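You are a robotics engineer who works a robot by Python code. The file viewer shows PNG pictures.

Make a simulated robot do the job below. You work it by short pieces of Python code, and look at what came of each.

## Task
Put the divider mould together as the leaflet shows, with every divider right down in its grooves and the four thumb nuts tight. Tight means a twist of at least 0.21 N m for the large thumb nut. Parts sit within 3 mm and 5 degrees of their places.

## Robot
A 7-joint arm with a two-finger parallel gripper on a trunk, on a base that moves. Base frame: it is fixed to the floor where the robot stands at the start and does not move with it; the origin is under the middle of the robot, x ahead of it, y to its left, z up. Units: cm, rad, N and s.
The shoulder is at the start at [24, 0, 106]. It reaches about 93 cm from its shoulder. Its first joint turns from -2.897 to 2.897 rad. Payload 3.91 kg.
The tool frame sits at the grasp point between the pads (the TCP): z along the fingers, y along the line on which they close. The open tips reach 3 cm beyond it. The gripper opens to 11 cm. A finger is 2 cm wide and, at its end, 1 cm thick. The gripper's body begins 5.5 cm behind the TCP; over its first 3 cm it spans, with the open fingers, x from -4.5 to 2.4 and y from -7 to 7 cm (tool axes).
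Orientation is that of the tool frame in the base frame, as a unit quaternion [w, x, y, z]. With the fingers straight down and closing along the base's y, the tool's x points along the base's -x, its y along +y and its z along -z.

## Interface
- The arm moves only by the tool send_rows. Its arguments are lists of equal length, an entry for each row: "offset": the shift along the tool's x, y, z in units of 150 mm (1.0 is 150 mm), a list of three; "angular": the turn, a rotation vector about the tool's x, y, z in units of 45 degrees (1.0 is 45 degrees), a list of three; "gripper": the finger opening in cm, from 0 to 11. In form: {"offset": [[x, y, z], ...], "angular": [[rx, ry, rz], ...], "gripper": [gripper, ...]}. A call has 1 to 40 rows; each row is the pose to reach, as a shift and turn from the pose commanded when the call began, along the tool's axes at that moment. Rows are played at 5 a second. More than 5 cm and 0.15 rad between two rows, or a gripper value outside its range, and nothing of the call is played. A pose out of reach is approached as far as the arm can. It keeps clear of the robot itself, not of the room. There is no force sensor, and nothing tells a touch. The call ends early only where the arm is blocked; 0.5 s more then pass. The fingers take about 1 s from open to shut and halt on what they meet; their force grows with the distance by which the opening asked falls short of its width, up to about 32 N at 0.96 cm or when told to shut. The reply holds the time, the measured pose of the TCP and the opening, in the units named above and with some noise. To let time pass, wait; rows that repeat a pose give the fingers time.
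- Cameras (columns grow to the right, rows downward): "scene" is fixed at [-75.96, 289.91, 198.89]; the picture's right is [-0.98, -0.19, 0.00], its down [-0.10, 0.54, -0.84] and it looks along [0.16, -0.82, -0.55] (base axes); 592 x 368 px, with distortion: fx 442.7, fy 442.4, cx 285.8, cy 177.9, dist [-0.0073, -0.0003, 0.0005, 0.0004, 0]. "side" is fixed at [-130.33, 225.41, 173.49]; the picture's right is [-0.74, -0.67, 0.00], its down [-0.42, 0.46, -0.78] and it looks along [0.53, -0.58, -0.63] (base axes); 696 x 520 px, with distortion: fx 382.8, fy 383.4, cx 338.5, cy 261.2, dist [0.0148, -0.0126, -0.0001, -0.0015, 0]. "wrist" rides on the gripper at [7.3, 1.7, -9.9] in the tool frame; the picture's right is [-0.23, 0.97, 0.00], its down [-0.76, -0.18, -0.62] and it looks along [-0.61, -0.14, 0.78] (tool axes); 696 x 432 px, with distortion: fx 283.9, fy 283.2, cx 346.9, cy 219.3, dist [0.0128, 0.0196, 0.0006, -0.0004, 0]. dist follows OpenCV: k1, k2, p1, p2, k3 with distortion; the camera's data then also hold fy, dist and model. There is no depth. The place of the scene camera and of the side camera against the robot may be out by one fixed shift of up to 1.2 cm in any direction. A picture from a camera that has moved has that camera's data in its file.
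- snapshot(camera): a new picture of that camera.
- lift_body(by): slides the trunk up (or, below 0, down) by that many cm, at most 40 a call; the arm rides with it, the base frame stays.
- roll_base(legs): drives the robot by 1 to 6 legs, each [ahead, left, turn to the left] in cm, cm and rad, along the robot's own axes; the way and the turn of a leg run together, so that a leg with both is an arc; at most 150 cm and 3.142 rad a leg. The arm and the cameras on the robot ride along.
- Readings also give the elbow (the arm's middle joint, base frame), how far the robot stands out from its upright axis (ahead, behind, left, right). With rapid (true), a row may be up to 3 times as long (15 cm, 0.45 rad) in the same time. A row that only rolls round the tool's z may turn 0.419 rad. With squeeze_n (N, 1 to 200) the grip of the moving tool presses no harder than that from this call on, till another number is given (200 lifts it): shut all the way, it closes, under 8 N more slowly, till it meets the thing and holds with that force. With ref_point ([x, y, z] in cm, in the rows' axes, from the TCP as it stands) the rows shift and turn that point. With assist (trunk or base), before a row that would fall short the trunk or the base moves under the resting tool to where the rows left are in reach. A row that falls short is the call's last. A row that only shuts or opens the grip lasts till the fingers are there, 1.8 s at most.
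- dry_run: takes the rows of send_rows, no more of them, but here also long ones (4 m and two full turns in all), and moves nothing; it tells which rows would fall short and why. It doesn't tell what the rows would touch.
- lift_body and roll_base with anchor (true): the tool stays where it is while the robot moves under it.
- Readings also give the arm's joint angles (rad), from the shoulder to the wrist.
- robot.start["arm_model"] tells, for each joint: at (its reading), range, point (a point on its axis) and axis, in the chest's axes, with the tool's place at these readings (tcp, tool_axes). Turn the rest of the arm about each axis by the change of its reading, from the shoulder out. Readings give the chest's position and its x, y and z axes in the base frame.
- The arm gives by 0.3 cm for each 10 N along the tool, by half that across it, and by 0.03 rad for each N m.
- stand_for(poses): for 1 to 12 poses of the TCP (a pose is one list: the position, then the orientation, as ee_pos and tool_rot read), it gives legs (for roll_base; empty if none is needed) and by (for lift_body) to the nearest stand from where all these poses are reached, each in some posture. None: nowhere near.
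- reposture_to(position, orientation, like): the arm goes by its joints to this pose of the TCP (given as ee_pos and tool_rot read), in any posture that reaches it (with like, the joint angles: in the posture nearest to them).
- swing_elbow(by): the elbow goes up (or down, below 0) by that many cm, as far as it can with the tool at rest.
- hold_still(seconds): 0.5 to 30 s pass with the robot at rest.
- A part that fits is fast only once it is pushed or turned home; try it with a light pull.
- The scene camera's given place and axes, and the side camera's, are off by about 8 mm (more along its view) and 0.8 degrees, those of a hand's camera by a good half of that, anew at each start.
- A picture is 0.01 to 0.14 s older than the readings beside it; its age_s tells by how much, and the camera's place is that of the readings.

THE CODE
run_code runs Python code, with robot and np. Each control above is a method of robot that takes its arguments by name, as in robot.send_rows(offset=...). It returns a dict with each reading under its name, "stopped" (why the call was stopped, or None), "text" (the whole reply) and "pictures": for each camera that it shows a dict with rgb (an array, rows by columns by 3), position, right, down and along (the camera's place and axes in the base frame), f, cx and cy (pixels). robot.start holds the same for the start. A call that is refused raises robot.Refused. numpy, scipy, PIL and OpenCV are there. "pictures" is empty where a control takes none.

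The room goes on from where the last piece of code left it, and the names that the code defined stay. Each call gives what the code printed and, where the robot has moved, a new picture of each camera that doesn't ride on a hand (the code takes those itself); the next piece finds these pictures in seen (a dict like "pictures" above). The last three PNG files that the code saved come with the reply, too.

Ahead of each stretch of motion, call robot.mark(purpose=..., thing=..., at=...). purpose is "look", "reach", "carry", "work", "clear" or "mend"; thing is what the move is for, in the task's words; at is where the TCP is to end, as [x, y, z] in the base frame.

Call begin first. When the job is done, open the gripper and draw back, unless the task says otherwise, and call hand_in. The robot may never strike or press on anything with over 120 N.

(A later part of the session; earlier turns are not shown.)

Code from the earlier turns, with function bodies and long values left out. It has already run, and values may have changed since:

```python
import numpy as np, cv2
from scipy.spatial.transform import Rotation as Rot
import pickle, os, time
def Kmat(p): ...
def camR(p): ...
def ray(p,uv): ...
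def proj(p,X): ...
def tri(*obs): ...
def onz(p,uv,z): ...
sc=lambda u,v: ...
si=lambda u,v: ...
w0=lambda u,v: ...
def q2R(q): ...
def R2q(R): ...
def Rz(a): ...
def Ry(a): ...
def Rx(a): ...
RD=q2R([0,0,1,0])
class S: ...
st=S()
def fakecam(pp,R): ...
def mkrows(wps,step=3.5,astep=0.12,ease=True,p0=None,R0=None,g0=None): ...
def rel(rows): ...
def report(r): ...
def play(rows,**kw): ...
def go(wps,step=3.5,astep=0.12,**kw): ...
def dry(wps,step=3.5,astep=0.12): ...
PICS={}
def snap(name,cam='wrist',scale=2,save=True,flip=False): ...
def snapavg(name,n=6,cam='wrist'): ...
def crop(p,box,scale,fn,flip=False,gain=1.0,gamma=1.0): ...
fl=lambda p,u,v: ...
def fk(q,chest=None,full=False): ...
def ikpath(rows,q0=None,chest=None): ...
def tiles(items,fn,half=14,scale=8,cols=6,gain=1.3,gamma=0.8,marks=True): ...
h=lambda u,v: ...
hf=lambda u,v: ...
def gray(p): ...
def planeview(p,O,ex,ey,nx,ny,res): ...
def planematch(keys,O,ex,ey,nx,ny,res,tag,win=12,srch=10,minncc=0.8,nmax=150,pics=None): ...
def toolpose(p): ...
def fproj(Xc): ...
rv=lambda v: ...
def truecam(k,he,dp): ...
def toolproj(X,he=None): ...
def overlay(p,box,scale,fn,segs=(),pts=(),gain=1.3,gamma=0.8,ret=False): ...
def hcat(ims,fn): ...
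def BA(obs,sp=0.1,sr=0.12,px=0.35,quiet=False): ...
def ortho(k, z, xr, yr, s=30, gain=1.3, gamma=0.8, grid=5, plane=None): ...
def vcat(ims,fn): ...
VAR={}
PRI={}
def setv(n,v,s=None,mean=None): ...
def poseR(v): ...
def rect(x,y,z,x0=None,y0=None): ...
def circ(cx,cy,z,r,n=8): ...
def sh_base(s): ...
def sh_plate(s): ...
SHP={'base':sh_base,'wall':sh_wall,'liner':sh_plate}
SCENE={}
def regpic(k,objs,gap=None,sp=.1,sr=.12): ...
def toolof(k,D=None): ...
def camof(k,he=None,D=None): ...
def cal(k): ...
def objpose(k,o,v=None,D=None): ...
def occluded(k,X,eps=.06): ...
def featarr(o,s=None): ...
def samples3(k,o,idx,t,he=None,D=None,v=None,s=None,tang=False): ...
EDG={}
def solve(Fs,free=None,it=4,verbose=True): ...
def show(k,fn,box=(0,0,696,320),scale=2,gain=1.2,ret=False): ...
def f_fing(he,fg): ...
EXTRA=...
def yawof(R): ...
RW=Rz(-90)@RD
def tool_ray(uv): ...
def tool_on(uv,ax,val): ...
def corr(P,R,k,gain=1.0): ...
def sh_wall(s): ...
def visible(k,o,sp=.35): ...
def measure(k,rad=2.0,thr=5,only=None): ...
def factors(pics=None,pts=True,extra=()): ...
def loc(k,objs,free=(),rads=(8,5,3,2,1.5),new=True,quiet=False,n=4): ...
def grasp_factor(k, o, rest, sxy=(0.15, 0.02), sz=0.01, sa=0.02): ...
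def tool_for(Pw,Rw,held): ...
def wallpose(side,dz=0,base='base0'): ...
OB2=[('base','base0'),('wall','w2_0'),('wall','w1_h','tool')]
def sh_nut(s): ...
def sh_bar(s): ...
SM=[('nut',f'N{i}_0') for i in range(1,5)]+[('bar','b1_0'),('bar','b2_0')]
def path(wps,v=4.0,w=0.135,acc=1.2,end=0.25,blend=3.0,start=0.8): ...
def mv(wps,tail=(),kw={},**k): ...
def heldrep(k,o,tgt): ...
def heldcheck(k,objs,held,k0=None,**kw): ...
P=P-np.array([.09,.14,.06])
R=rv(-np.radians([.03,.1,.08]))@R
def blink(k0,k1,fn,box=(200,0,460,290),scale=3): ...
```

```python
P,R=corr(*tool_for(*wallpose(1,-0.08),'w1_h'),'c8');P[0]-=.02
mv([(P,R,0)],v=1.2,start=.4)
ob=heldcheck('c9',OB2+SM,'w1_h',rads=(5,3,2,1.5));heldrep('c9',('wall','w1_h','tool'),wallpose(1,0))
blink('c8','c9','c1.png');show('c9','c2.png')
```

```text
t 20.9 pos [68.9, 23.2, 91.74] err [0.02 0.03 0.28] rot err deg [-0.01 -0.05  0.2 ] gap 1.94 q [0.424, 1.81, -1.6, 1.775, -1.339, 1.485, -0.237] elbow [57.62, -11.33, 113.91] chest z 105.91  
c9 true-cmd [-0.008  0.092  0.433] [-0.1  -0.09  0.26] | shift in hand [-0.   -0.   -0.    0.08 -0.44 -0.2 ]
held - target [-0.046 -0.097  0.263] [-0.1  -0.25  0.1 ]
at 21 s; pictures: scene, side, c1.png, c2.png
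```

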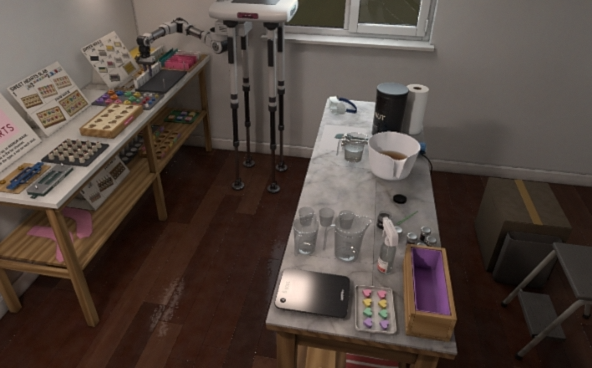

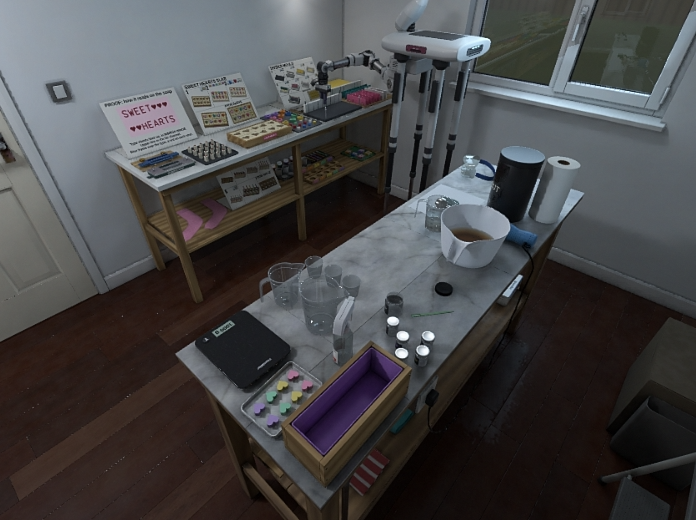

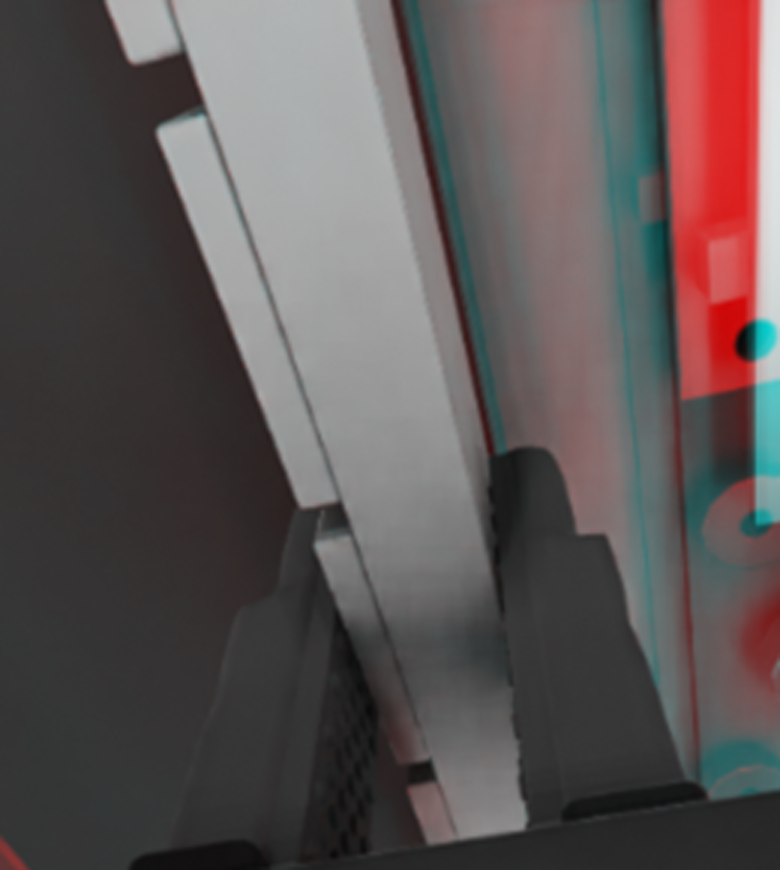

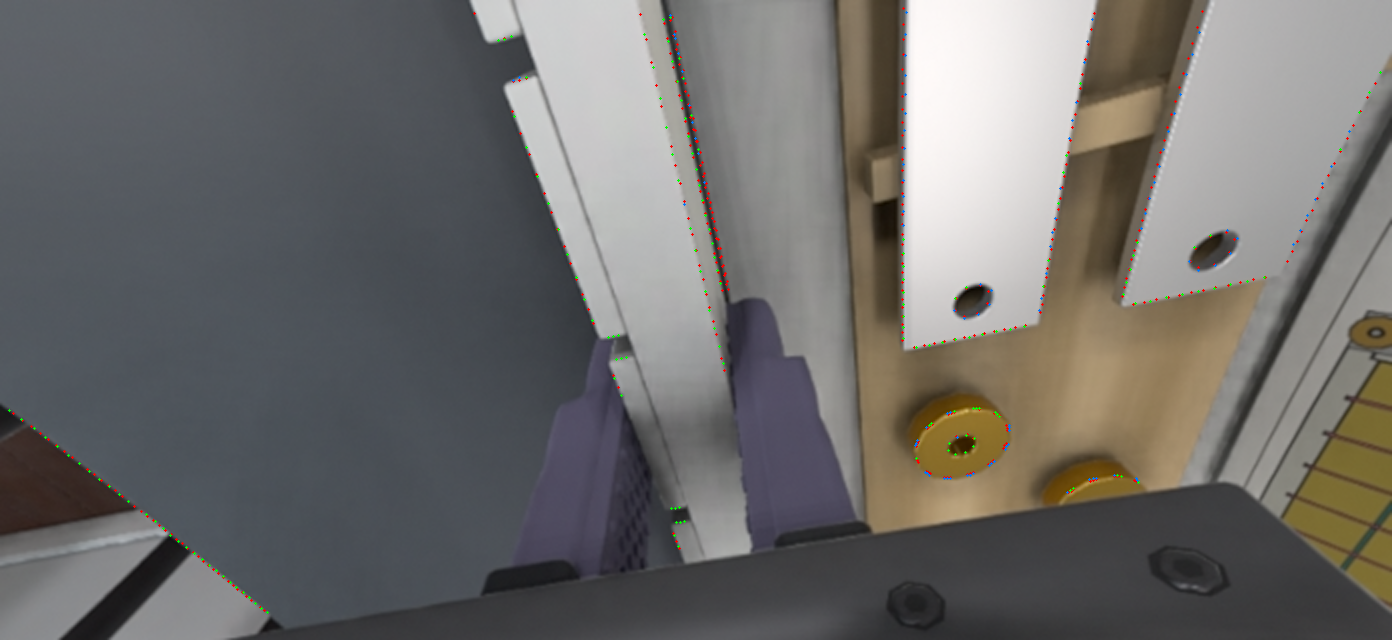

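```python
robot.mark(purpose='clear',thing='first long wall',at=[68.9,23.2,99])
P=st.p.copy();R=st.R.copy()
play([(P+[0,0,.2],R,4.2)]*1)
robot.mark(purpose='reach',thing='second long wall',at=[85,-18.1,90.6])
mv([(P+[0,0,8],R,4.2),([70,12,103],RW,4.2)])
VAR['S_wall'][2]=5.55;PRI['S_wall'][0][2]=5.55;PRI['S_wall'][1][2]=.1
Pw,Rw=wallpose(1);setv('wF',np.r_[Pw,VAR['base0'][3],0,0],[.15,.15,.3,.5,.001,.001])
OB3=[('base','base0'),('wall','wF'),('wall','w2_0'),('liner','lin0')]+SM
loc('d1',OB3,['wF']);show('d1','c1.png')
```

```text
t 21.7 pos [68.76, 23.04, 91.81] err [-0.12 -0.13  0.15] rot err deg [-0.01 -0.05 -0.04] gap 4.17 q [0.428, 1.812, -1.602, 1.782, -1.339, 1.484, -0.23] elbow [57.23, -11.33, 114.28] chest z 105.89  
t 23.8 pos [70.09, 11.9, 103.02] err [ 0.09 -0.1   0.02] rot err deg [ 0.16 -0.32  0.  ] gap 4.17 q [0.705, 1.922, -1.388, 1.785, -1.189, 1.662, -0.44] elbow [51.84, -19.16, 118.96] chest z 105.89  
d1 true-cmd [ 0.037 -0.055  0.087] [ 0.22 -0.19 -0.08] | D [0.09 0.17 0.03 0.09 0.01 0.11] sd [0.01 0.01 0.01 0.06 0.04 0.02]
   wF [68.798 23.294 92.503  0.333  0.    -0.   ] sd [0.017 0.011 0.027 0.061 0.001 0.001]
at 24 s; pictures: scene, side, c1.png
```

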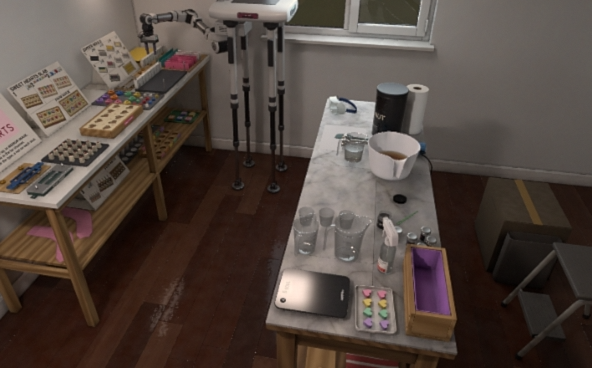

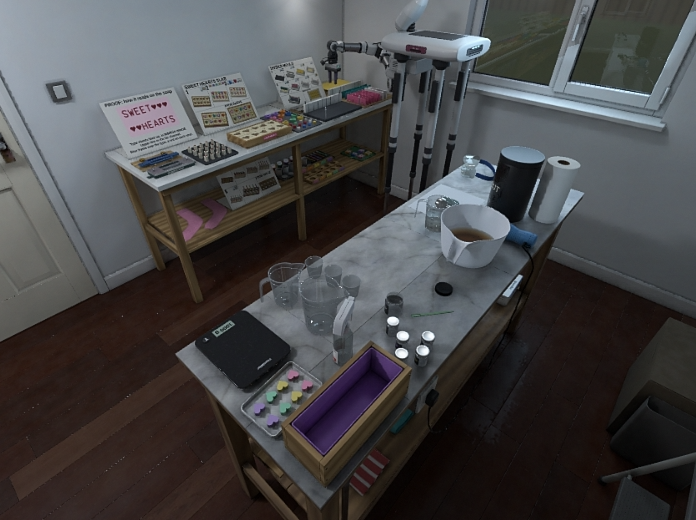

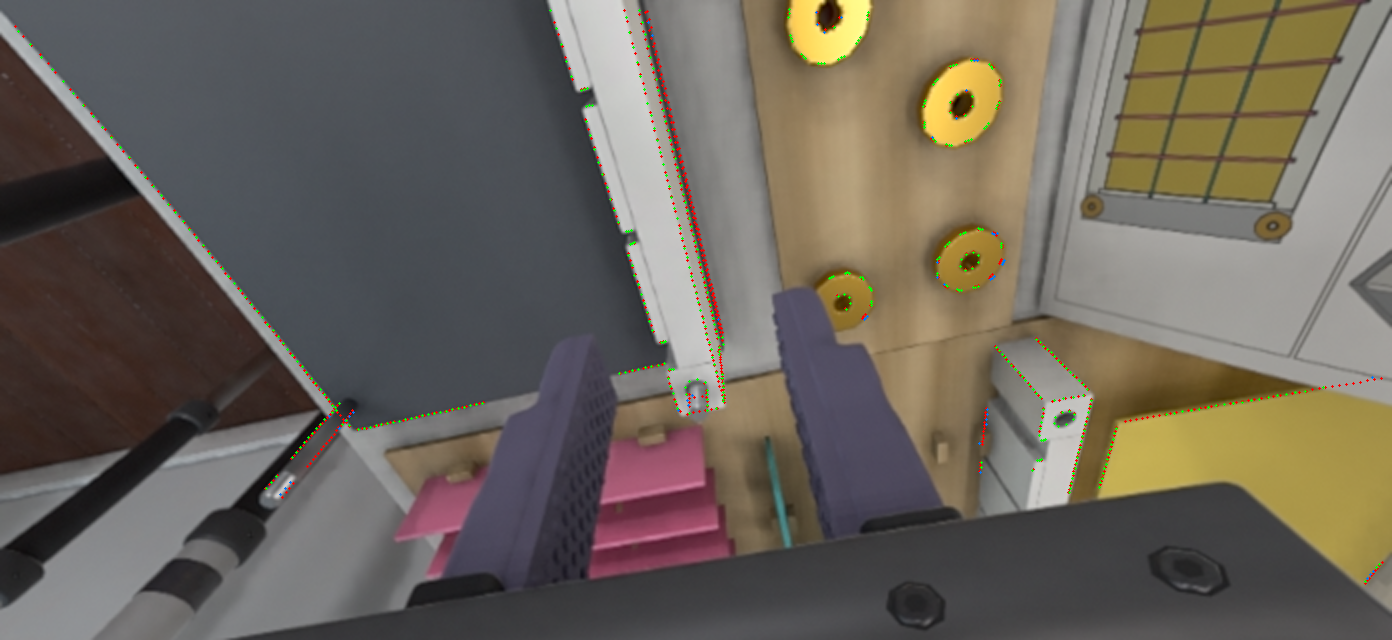

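```python
def refit(pics=None,rads=(1.5,),names=(),free=None):
    for rad in rads:
        for k in (SCENE if pics is None else pics):measure(k,rad)
        SD=solve(factors(pics if free else None),free=free,verbose=False,it=3)
    for n in names:
        if n in SD:print(n,VAR[n].round(3),SD[n].round(3))
    return SD
for k in('c5',):
    SCENE.pop(k);[EDG.pop(q) for q in list(EDG) if q[0]==k]
w=VAR['w2_0']
mv([([w[0]-1,w[1]+3,101],RW,3.8),([w[0],w[1],95],RW,3.8)])
loc('d2',[('wall','w2_0'),('liner','lin0')]);show('d2','c1.png')
t0=time.time();refit(names=['he','base0','wF','w2_0','lin0','S_base','S_wall','S_liner','S_nut','S_bar']);print(time.time()-t0)
loc('d2',[('wall','w2_0'),('liner','lin0')],new=False,rads=(1.5,))
```

```text
t 26.8 pos [85.03, -18.11, 95.02] err [0.01 0.03 0.02] rot err deg [-0.08  0.08  0.16] gap 3.8 q [0.867, 1.735, -1.546, 1.141, -1.431, 1.66, -1.292] elbow [49.68, -24.82, 111.84] chest z 105.89  
d2 true-cmd [-0.014  0.037  0.173] [0.04 0.08 0.05] | D [-0.04  0.03  0.12  0.02  0.01 -0.04] sd [0.01 0.01 0.01 0.09 0.06 0.04]
he [-0.553 -0.109  0.545 -0.465 -0.082  0.159] [0.031 0.017 0.069 0.04  0.042 0.062]
base0 [59.359 23.327 86.856  0.373  0.     0.   ] [0.035 0.038 0.073 0.062 0.001 0.001]
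wF [68.797 23.28  92.513  0.335  0.    -0.   ] [0.036 0.038 0.076 0.086 0.001 0.001]
w2_0 [ 85.02  -18.154  91.095  -0.021   0.      0.   ] [0.04  0.05  0.072 0.065 0.001 0.001]
lin0 [ 97.111 -18.112  89.405   0.04   -0.      0.   ] [0.052 0.06  0.075 0.076 0.001 0.001]
S_base [10.642 19.22   1.226  9.53  17.416  0.358  7.649] [0.015 0.024 0.074 0.014 0.02  0.004 0.2  ]
S_wall [ 0.996 18.596  5.36  17.413  0.453  4.297 14.956 16.269  0.5    0.223] [0.002 0.022 0.02  0.02  0.004 0.006 0.02  0.021 0.01  0.001]
S_liner [ 8.386 14.908  0.3  ] [0.016 0.025 0.02 ]
S_nut [1.434 0.418 0.8  ] [0.003 0.003 0.01 ]
S_bar [ 1.785 10.623  0.4    9.531  0.479] [0.004 0.016 0.01  0.014 0.003]
8.540538311004639
d2 true-cmd [-0.017  0.015  0.157] [0.   0.09 0.05] | D [-0.04  0.01  0.11 -0.01  0.03 -0.04] sd [0.01 0.01 0.01 0.09 0.06 0.04]
at 27 s; pictures: scene, side, c1.png
```

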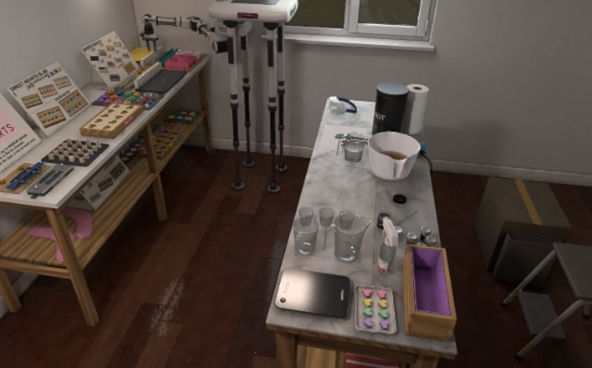

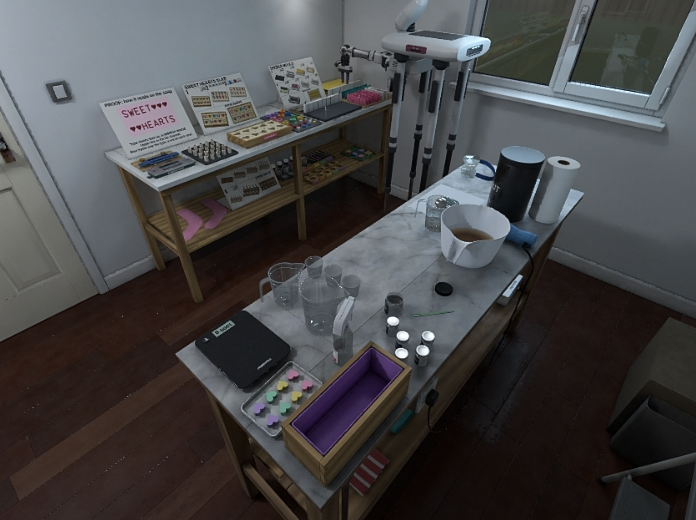

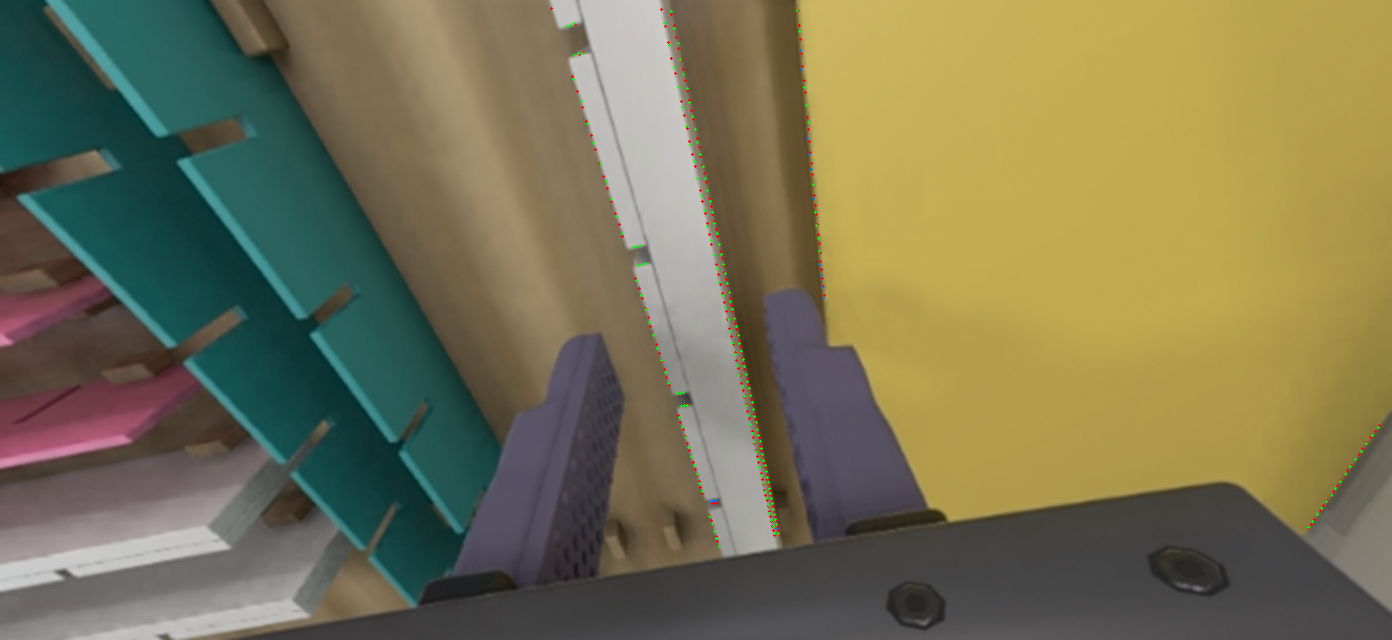

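```python
w=VAR['w2_0'];P,R=corr([w[0],w[1],90.6],Rz(w[3])@RW,'d2',.7)
mv([(P,R,3.6)],v=2,tail=[0])
setv('w2_h',[0,0,.5,90,0,0],[.3,.05,.3,.5,.5,.3])
o2=('wall','w2_h','tool')
loc('d3',[('liner','lin0'),o2],['w2_h']);show('d3','c1.png')
Pn,Rn=tool_for(*wallpose(-1,8.7),'w2_h');print(Pn,yawof(Rn))
W2PATH=[(P+[0,0,10],R,0,2.5),([78,-4,102.5],R,0),([64,12,102.5],Rz(0)@RD,0),([Pn[0],Pn[1],102.5],Rn,0)]
dry([x[:3] for x in W2PATH])
```

```text
t 28.5 pos [85.1, -18.17, 90.51] err [ 0.07 -0.01  0.02] rot err deg [0.08 0.15 0.05] gap 1.99 q [0.873, 1.677, -1.585, 1.164, -1.468, 1.602, -1.279] elbow [49.67, -25.24, 109.75] chest z 105.89  
d3 true-cmd [ 0.04  -0.168  0.091] [ 0.02  0.21 -0.  ] | D [-0.   -0.   -0.   -0.    0.    0.02] sd [0.02 0.1  0.1  0.12 0.12 0.1 ]
   w2_h [-0.047 -0.018  0.52  90.17  -0.268  0.09 ] sd [0.004 0.007 0.01  0.097 0.177 0.122]
[ 49.80954769  23.30945877 100.39545714] 90.20279662379566
every row is in reach
at 29 s; pictures: scene, side, c1.png
```

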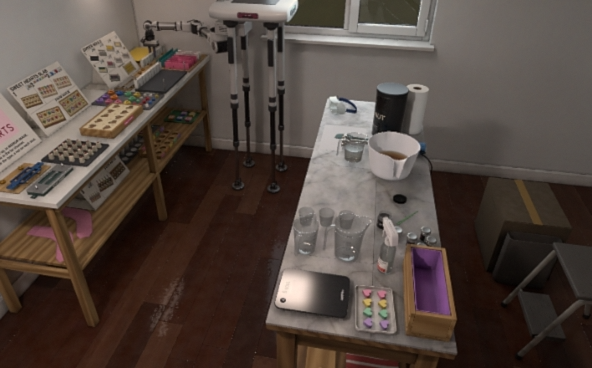

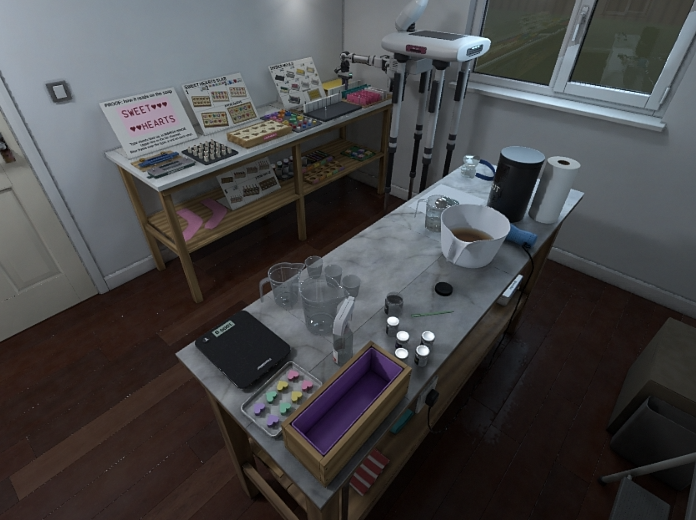

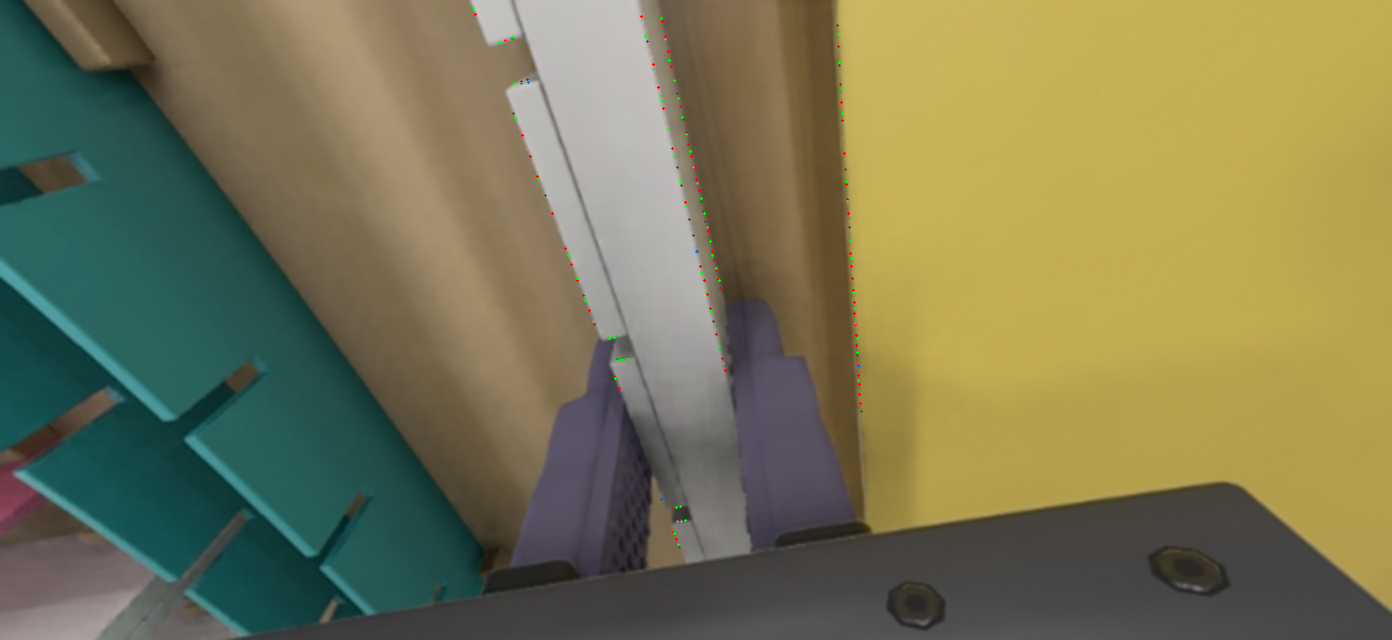

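```python
EXTRA.append(grasp_factor('d3',o2,'w2_0'))
robot.mark(purpose='carry',thing='second long wall',at=[49.8,23.3,92])
Pn,Rn=tool_for(*wallpose(-1,9.0),'w2_h')
mv(W2PATH[:3]+[([Pn[0],Pn[1],102.5],Rn,0),(Pn,Rn,0)])
OB4=[('base','base0'),('wall','wF'),o2]+SM
loc('d4',OB4);show('d4','c1.png')
refit(pics=['d4','d3'],names=['he','base0','wF','w2_h','S_base','S_wall'])
loc('d4',OB4,new=False,rads=(1.5,))
heldrep('d4',o2,wallpose(-1,9.0))
```

```text
t 35.9 pos [49.83, 23.24, 100.7] err [ 0.02 -0.07  0.  ] rot err deg [-0.14 -0.01 -0.28] gap 1.99 q [0.414, 1.756, -1.199, 2.229, -1.19, 1.749, -2.829] elbow [57.39, -11.03, 113.95] chest z 105.9  
d4 true-cmd [-0.091 -0.176  0.161] [-0.14 -0.16 -0.28] | D [-0.22 -0.1   0.06  0.02 -0.09  0.08] sd [0.01 0.02 0.02 0.04 0.04 0.04]
he [-0.547 -0.093  0.551 -0.441 -0.078  0.196] [0.028 0.015 0.067 0.036 0.039 0.059]
base0 [59.38  23.34  86.852  0.332  0.     0.   ] [0.032 0.034 0.071 0.058 0.001 0.001]
wF [68.817 23.286 92.505  0.302 -0.     0.   ] [0.032 0.033 0.07  0.071 0.001 0.001]
w2_h [-0.047 -0.007  0.516 90.116 -0.081 -0.113] [0.027 0.012 0.067 0.081 0.09  0.075]
S_base [10.644 19.219  1.202  9.53  17.414  0.358  7.649] [0.013 0.023 0.072 0.013 0.019 0.004 0.2  ]
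S_wall [ 0.994 18.593  5.43  17.411  0.453  4.295 14.954 16.267  0.5    0.224] [0.002 0.02  0.013 0.019 0.004 0.005 0.019 0.019 0.01  0.001]
d4 true-cmd [-0.07  -0.156  0.157] [-0.07 -0.12 -0.28] | D [-0.2  -0.08  0.06  0.09 -0.05  0.08] sd [0.01 0.02 0.02 0.04 0.04 0.04]
held - target [-0.104 -0.175  0.087] [-0.25  0.09 -0.29]
at 36 s; pictures: scene, side, c1.png
```

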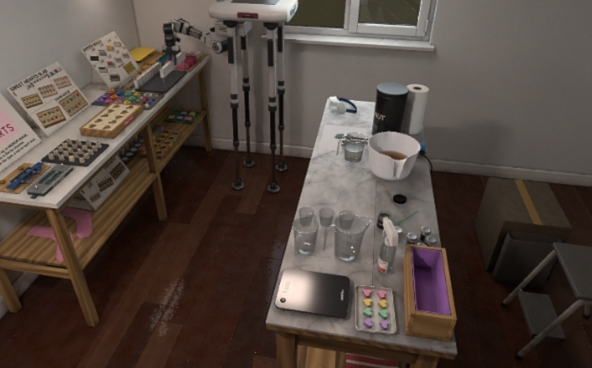

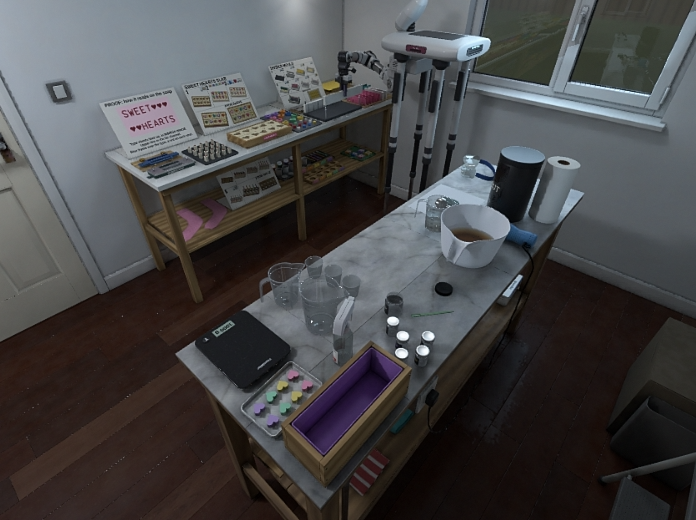

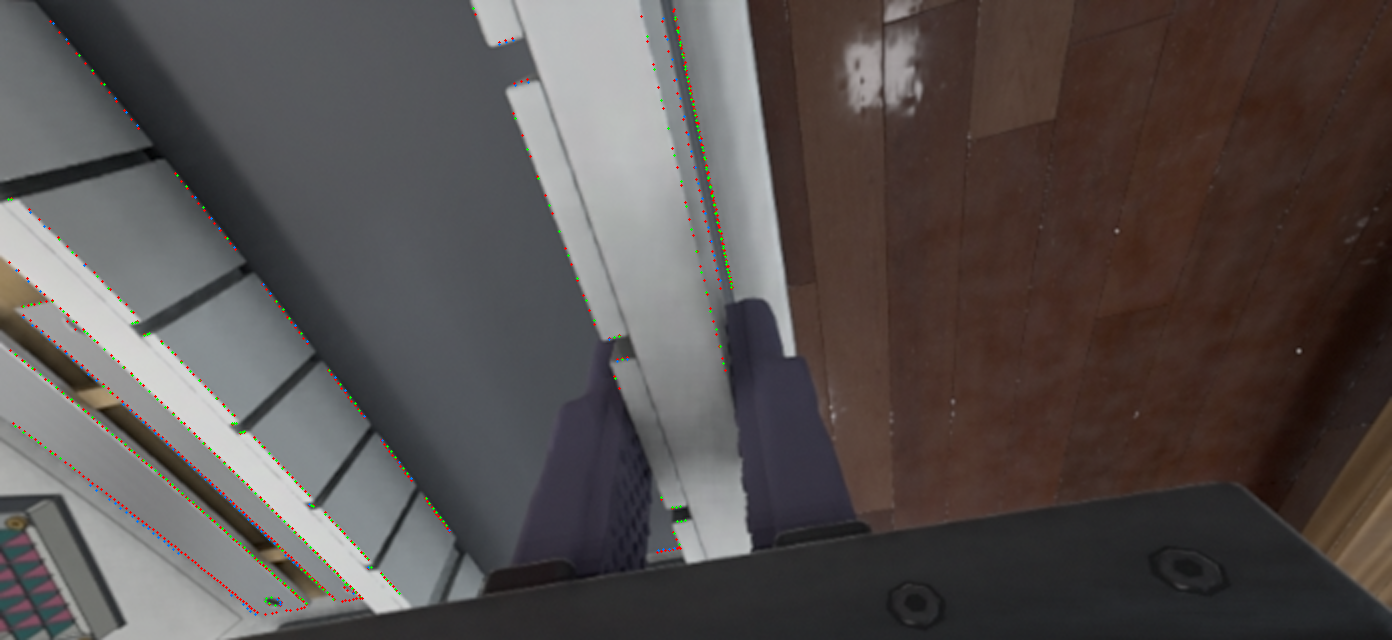

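```python
hcat([show('d4',None,(305,255,365,300),12,2,True),show('d4',None,(40,40,140,150),6,2.2,True)],'c1.png')
# add the upright groove edges on the inner face
_shw=sh_wall
def sh_wall2(s):
    F,B=_shw(s);t,hl,H,sy,r,pit,g0,g1,gd,gw=s
    for i in range(6):
        y=(i-2.5)*pit;F.append(((-t,y,-.3),(-t,y,-H+.3),0,6))
        for j in(-1,1):F.append(((-t,y+j*gw,-.3),(-t,y+j*gw,-H+.3),0,7))
    return F,B
SHP['wall']=sh_wall2
_vis=visible
def visible(k,o,sp=.35):
    idx,t,uv,T,kk=_vis(k,o,sp)
    if not len(idx) or not np.isin(kk,(6,7)).any():return idx,t,uv,T,kk
    A,B,r,kd=featarr(o);P,R=objpose(k,o);C,Rc=camof(k);X=(A[idx]+(B[idx]-A[idx])*t[:,None])@R.T+P
    Xc=(X+.4*R[:,1]-C)@Rc;Xc[:,2]=np.maximum(Xc[:,2],.5);w=np.abs(((fproj(Xc)-uv)*np.c_[-T[:,1],T[:,0]]).sum(1))
    d=(C-X);d/=np.linalg.norm(d,axis=1,keepdims=True);face=-(d@R[:,0])
    m=~(np.isin(kk,(6,7))&(face<.3))&~((kk==6)&(w>3.5))&~((kk==7)&(w<=3.5));kk=kk.copy();kk[kk==6]=1;kk[kk==7]=0
    return idx[m],t[m],uv[m],T[m],kk[m]
refit(names=['he','base0','wF','w2_h','S_base','S_wall','D_d4'])
show('d4','c2.png')
```

```text
he [-0.544 -0.092  0.552 -0.438 -0.083  0.199] [0.028 0.015 0.067 0.036 0.039 0.058]
base0 [59.372 23.342 86.845  0.334  0.     0.   ] [0.032 0.034 0.071 0.058 0.001 0.001]
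wF [68.828 23.285 92.497  0.263 -0.     0.   ] [0.032 0.033 0.07  0.069 0.001 0.001]
w2_h [-0.049 -0.006  0.516 90.112 -0.096 -0.117] [0.027 0.012 0.067 0.081 0.09  0.074]
S_base [10.649 19.224  1.154  9.532 17.411  0.359  7.65 ] [0.013 0.023 0.073 0.013 0.019 0.004 0.2  ]
S_wall [ 0.994 18.588  5.437 17.408  0.452  4.291 14.951 16.263  0.5    0.223] [0.002 0.02  0.012 0.019 0.004 0.005 0.018 0.019 0.01  0.001]
D_d4 [-0.206 -0.092  0.076  0.12  -0.029  0.096] [0.042 0.053 0.041 0.06  0.077 0.054]
at 36 s; pictures: c1.png, c2.png
```

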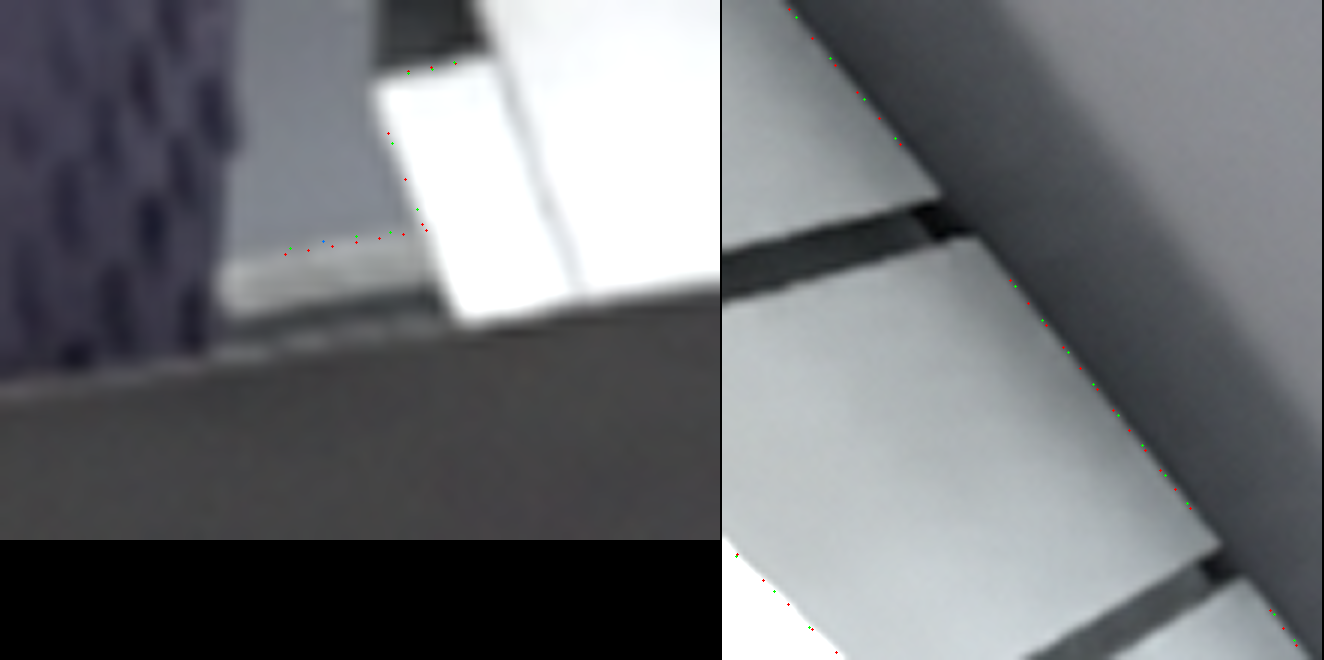

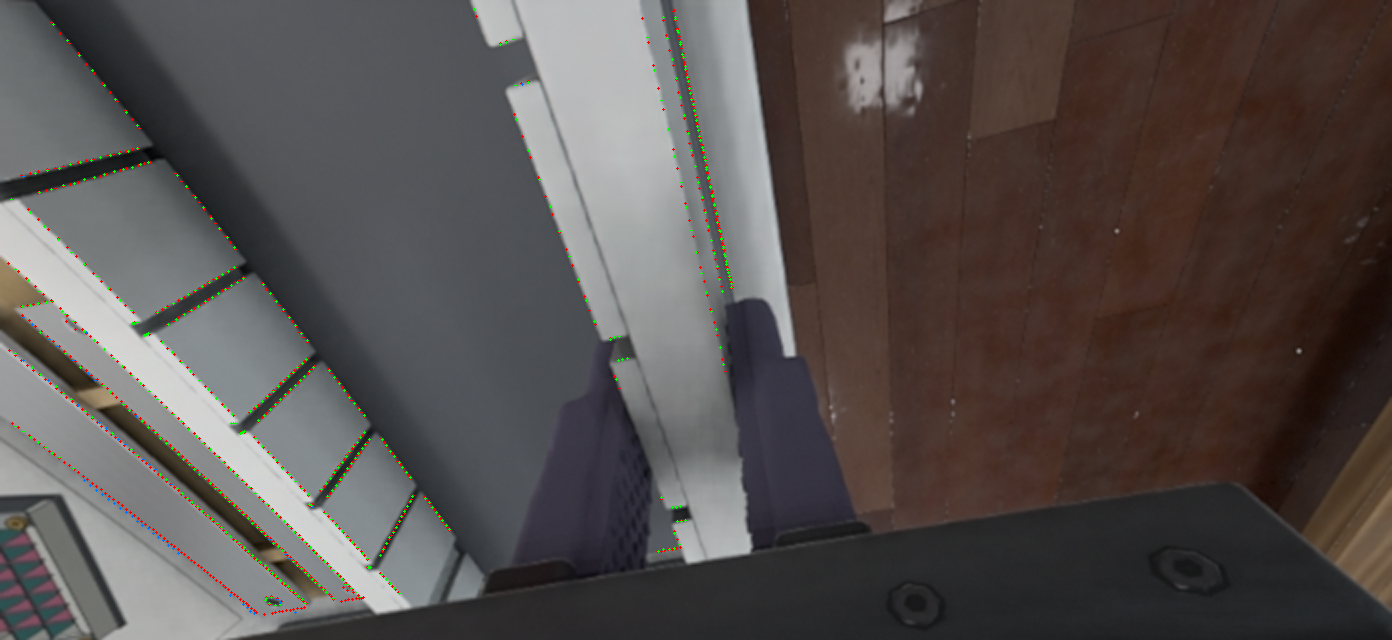

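```python
def wallpose(side,dz=0,base='base0'):
    b=VAR[base];R=poseR(b);P=b[:3]+R@np.array([side*VAR['S_base'][3],0,0]);P[2]=VAR['wF'][2]+dz;return P,R@Rz(0 if side>0 else 180)
loc('d4',OB4,new=False,rads=(1.5,))
P,R=corr(*tool_for(*wallpose(-1,7.8),'w2_h'),'d4',.8)
mv([(P,R,0)],v=.4,start=.4)
loc('d5',OB4,rads=(4,2,1.5));heldrep('d5',o2,wallpose(-1,7.8))
```

```text
d4 true-cmd [-0.08  -0.171  0.176] [-0.04 -0.1  -0.26] | D [-0.21 -0.09  0.08  0.12 -0.03  0.1 ] sd [0.01 0.02 0.02 0.04 0.04 0.04]
t 36.8 pos [49.97, 23.39, 99.72] err [ 0.07 -0.08  0.08] rot err deg [-0.02  0.12  0.05] gap 1.99 q [0.417, 1.737, -1.218, 2.238, -1.215, 1.735, -2.84] elbow [57.53, -11.23, 112.99] chest z 105.9  
d5 true-cmd [-0.028 -0.231  0.217] [0.21 0.26 0.05] | D [-0.07 -0.11 -0.13  0.06  0.04  0.09] sd [0.01 0.02 0.01 0.04 0.04 0.04]
held - target [ 0.039 -0.097  0.076] [0.25 0.33 0.26]
at 37 s; pictures: scene, side
```

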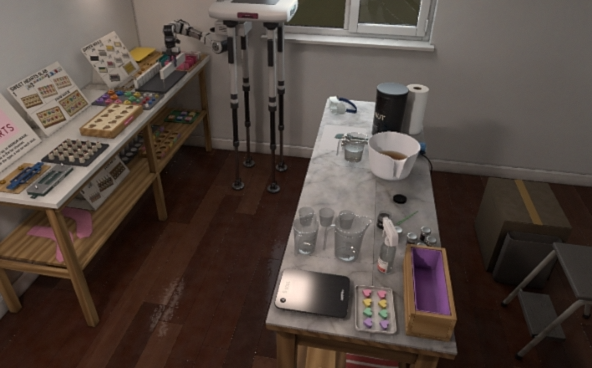

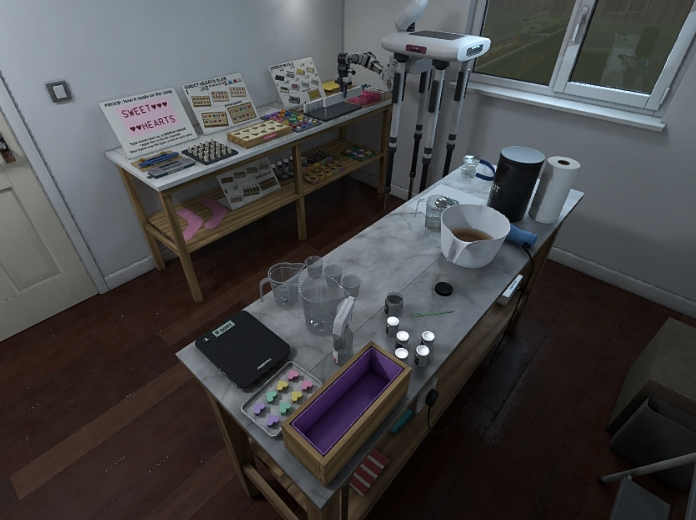

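```python
P,R=corr(*tool_for(*wallpose(-1,7.65),'w2_h'),'d5',.9)
play([(P,R,0)]*2)
loc('d6',OB4,rads=(4,2,1.5));heldrep('d6',o2,wallpose(-1,7.65))
```

```text
t 37.4 pos [49.91, 23.64, 99.57] err [0.05 0.1  0.13] rot err deg [-0.2   0.02 -0.18] gap 1.99 q [0.408, 1.744, -1.227, 2.239, -1.223, 1.733, -2.822] elbow [57.67, -10.89, 113.41] chest z 105.9  
d6 true-cmd [-0.038 -0.108  0.206] [ 0.03 -0.05 -0.29] | D [ 0.05 -0.03  0.09  0.1   0.06  0.07] sd [0.01 0.02 0.02 0.05 0.04 0.04]
held - target [-0.015  0.101  0.011] [-0.16 -0.28 -0.33]
at 37 s; pictures: scene, side
```

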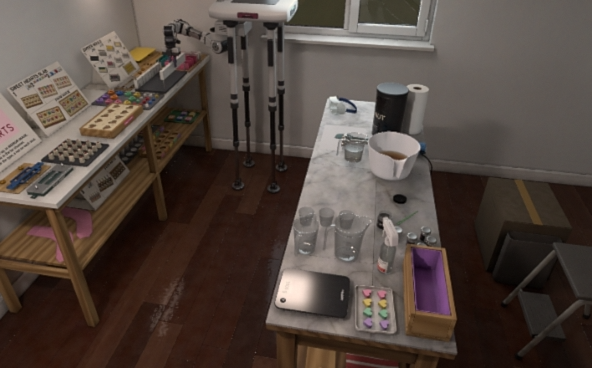

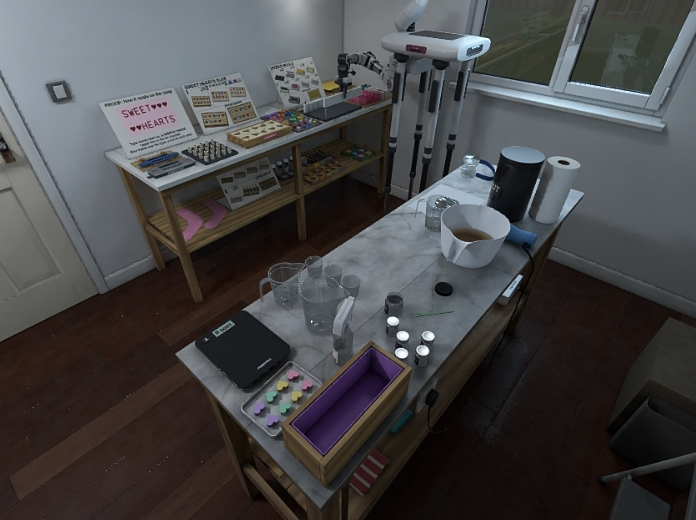

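```python
for i in range(3):
    r=robot.hold_still(seconds=0.5);st.last=r;report(r)
    loc(f'd7{i}',OB4,rads=(4,2,1.5));heldrep(f'd7{i}',o2,wallpose(-1,7.65))
```

```text
t 37.9 pos [49.91, 23.61, 99.57] err [0.05 0.07 0.13] rot err deg [-0.2   0.02 -0.18] gap 1.99 q [0.408, 1.744, -1.227, 2.239, -1.223, 1.733, -2.824] elbow [57.61, -10.97, 113.47] chest z 105.9  
d70 true-cmd [-0.056 -0.101  0.214] [-0.01 -0.07 -0.24] | D [ 0.03  0.01  0.1   0.03 -0.01  0.06] sd [0.01 0.02 0.02 0.05 0.04 0.04]
held - target [-0.033  0.109  0.018] [-0.21 -0.3  -0.28]
t 38.4 pos [49.92, 23.61, 99.57] err [0.06 0.07 0.13] rot err deg [-0.2   0.02 -0.18] gap 1.99 q [0.408, 1.744, -1.227, 2.239, -1.223, 1.733, -2.824] elbow [57.61, -10.97, 113.47] chest z 105.9  
d71 true-cmd [-0.052 -0.105  0.213] [-0.01 -0.05 -0.24] | D [0.03 0.01 0.1  0.04 0.   0.06] sd [0.01 0.02 0.02 0.05 0.04 0.04]
held - target [-0.029  0.104  0.018] [-0.21 -0.28 -0.28]
t 38.9 pos [49.92, 23.61, 99.57] err [0.06 0.07 0.13] rot err deg [-0.2   0.02 -0.18] gap 1.99 q [0.408, 1.744, -1.227, 2.239, -1.223, 1.733, -2.824] elbow [57.61, -10.97, 113.47] chest z 105.9  
d72 true-cmd [-0.051 -0.105  0.213] [-0.02 -0.05 -0.24] | D [ 0.03  0.01  0.1   0.03 -0.    0.06] sd [0.01 0.02 0.02 0.05 0.04 0.04]
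held - target [-0.029  0.104  0.017] [-0.21 -0.28 -0.28]
at 39 s; pictures: scene, side
```

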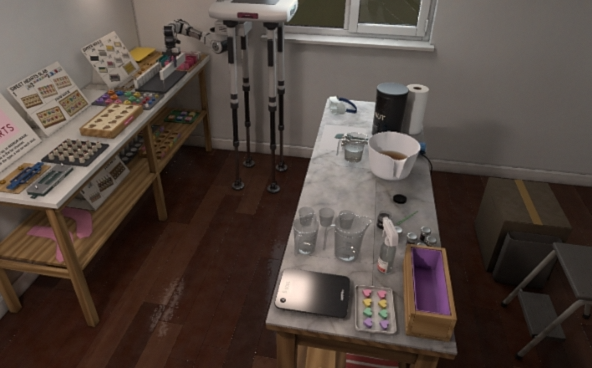

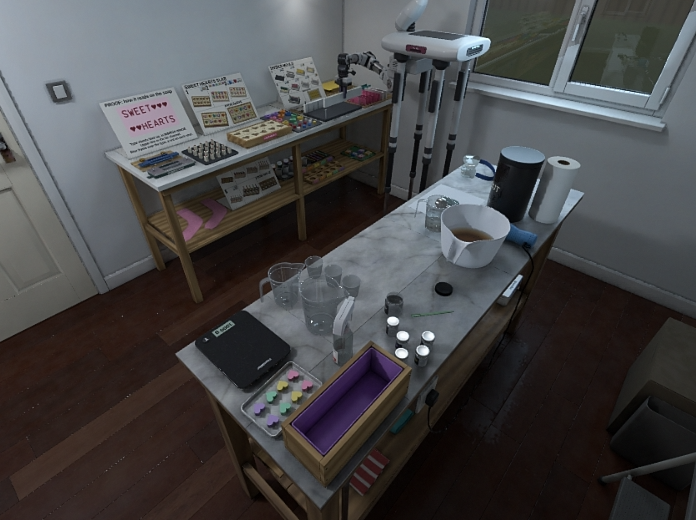

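```python
for i in range(3):
    k=f'd7{i}';SCENE.pop(k);[EDG.pop(q) for q in list(EDG) if q[0]==k]
def meanerr(ks): return np.mean([PICS[k]['err'][0] for k in ks],0),np.mean([PICS[k]['err'][1] for k in ks],0)
def corrm(P,R,ks):
    dp,de=meanerr(ks);return np.array(P,float)-dp,rv(-np.radians(de))@R
P,R=corrm(*tool_for(*wallpose(-1,6.8),'w2_h'),['d4','d5','d6'])
mv([(P,R,0)],v=.25,start=.25)
ob=heldcheck('d8',OB4,'w2_h',rads=(5,3,2,1.5));heldrep('d8',o2,wallpose(-1,6.8));blink('d6','d8','c1.png')
```

```text
t 39.9 pos [49.93, 23.61, 98.58] err [ 0.05  0.11 -0.  ] rot err deg [ 0.   -0.01 -0.07] gap 1.99 q [0.414, 1.728, -1.246, 2.25, -1.244, 1.723, -2.833] elbow [57.79, -11.1, 113.12] chest z 105.9  
d8 true-cmd [-0.036 -0.067  0.218] [ 0.08 -0.09 -0.  ] | shift in hand [ 0.    0.    0.    0.02  0.04 -0.02]
held - target [0.011 0.103 0.019] [ 0.01 -0.13  0.16]
at 40 s; pictures: scene, side, c1.png
```

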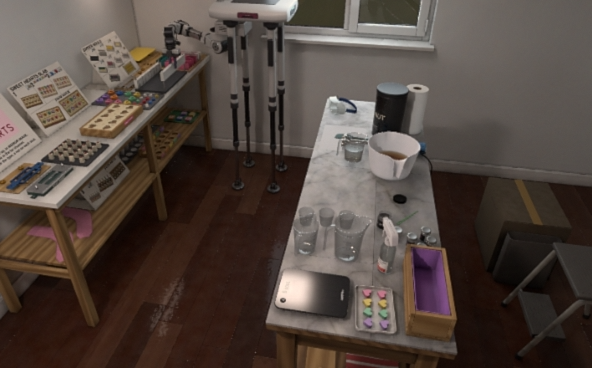

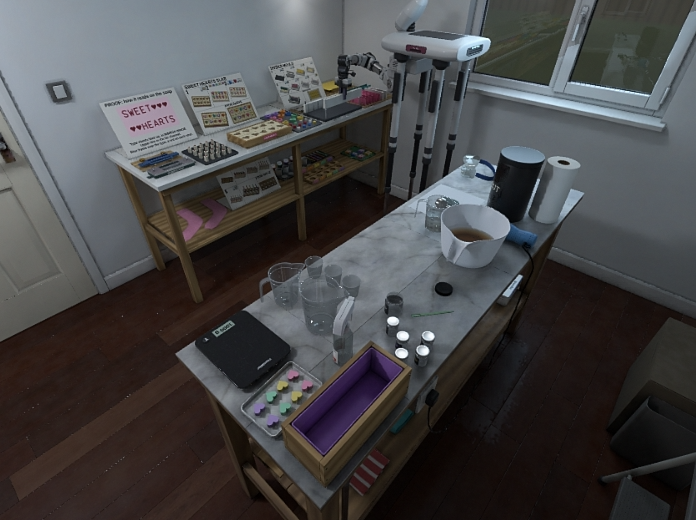

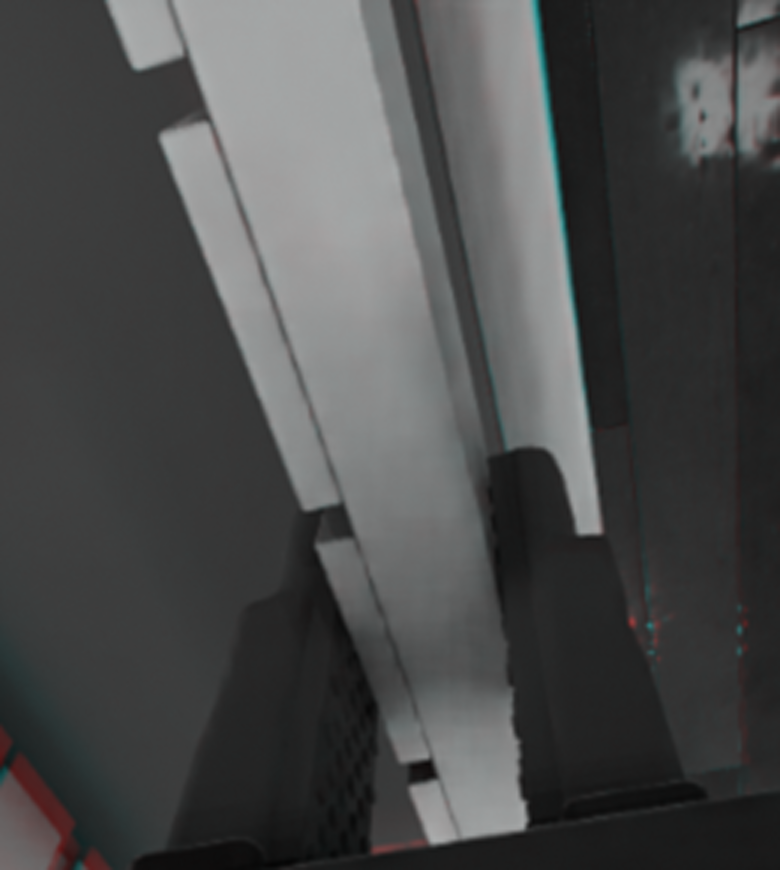

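```python
P,R=corrm(*tool_for(*wallpose(-1,-0.12),'w2_h'),['d6','d8','d8']);P[1]-=.03
mv([(P,R,0)],v=1.2,start=.4)
ob=heldcheck('d9',OB4,'w2_h',rads=(5,3,2,1.5));heldrep('d9',o2,wallpose(-1,0));show('d9','c1.png')
```

```text
t 41.6 pos [49.84, 23.41, 91.92] err [-0.03  0.02  0.27] rot err deg [ 0.16 -0.12  0.  ] gap 1.99 q [0.428, 1.646, -1.403, 2.316, -1.405, 1.642, -2.819] elbow [57.89, -11.75, 109.3] chest z 105.92  
d9 true-cmd [-0.201 -0.113  0.227] [ 0.31 -0.69 -0.24] | shift in hand [ 0.    0.    0.    0.01 -0.02  0.  ]
held - target [-0.169 -0.065 -0.108] [ 0.25 -0.62 -0.14]
at 42 s; pictures: scene, side, c1.png
```

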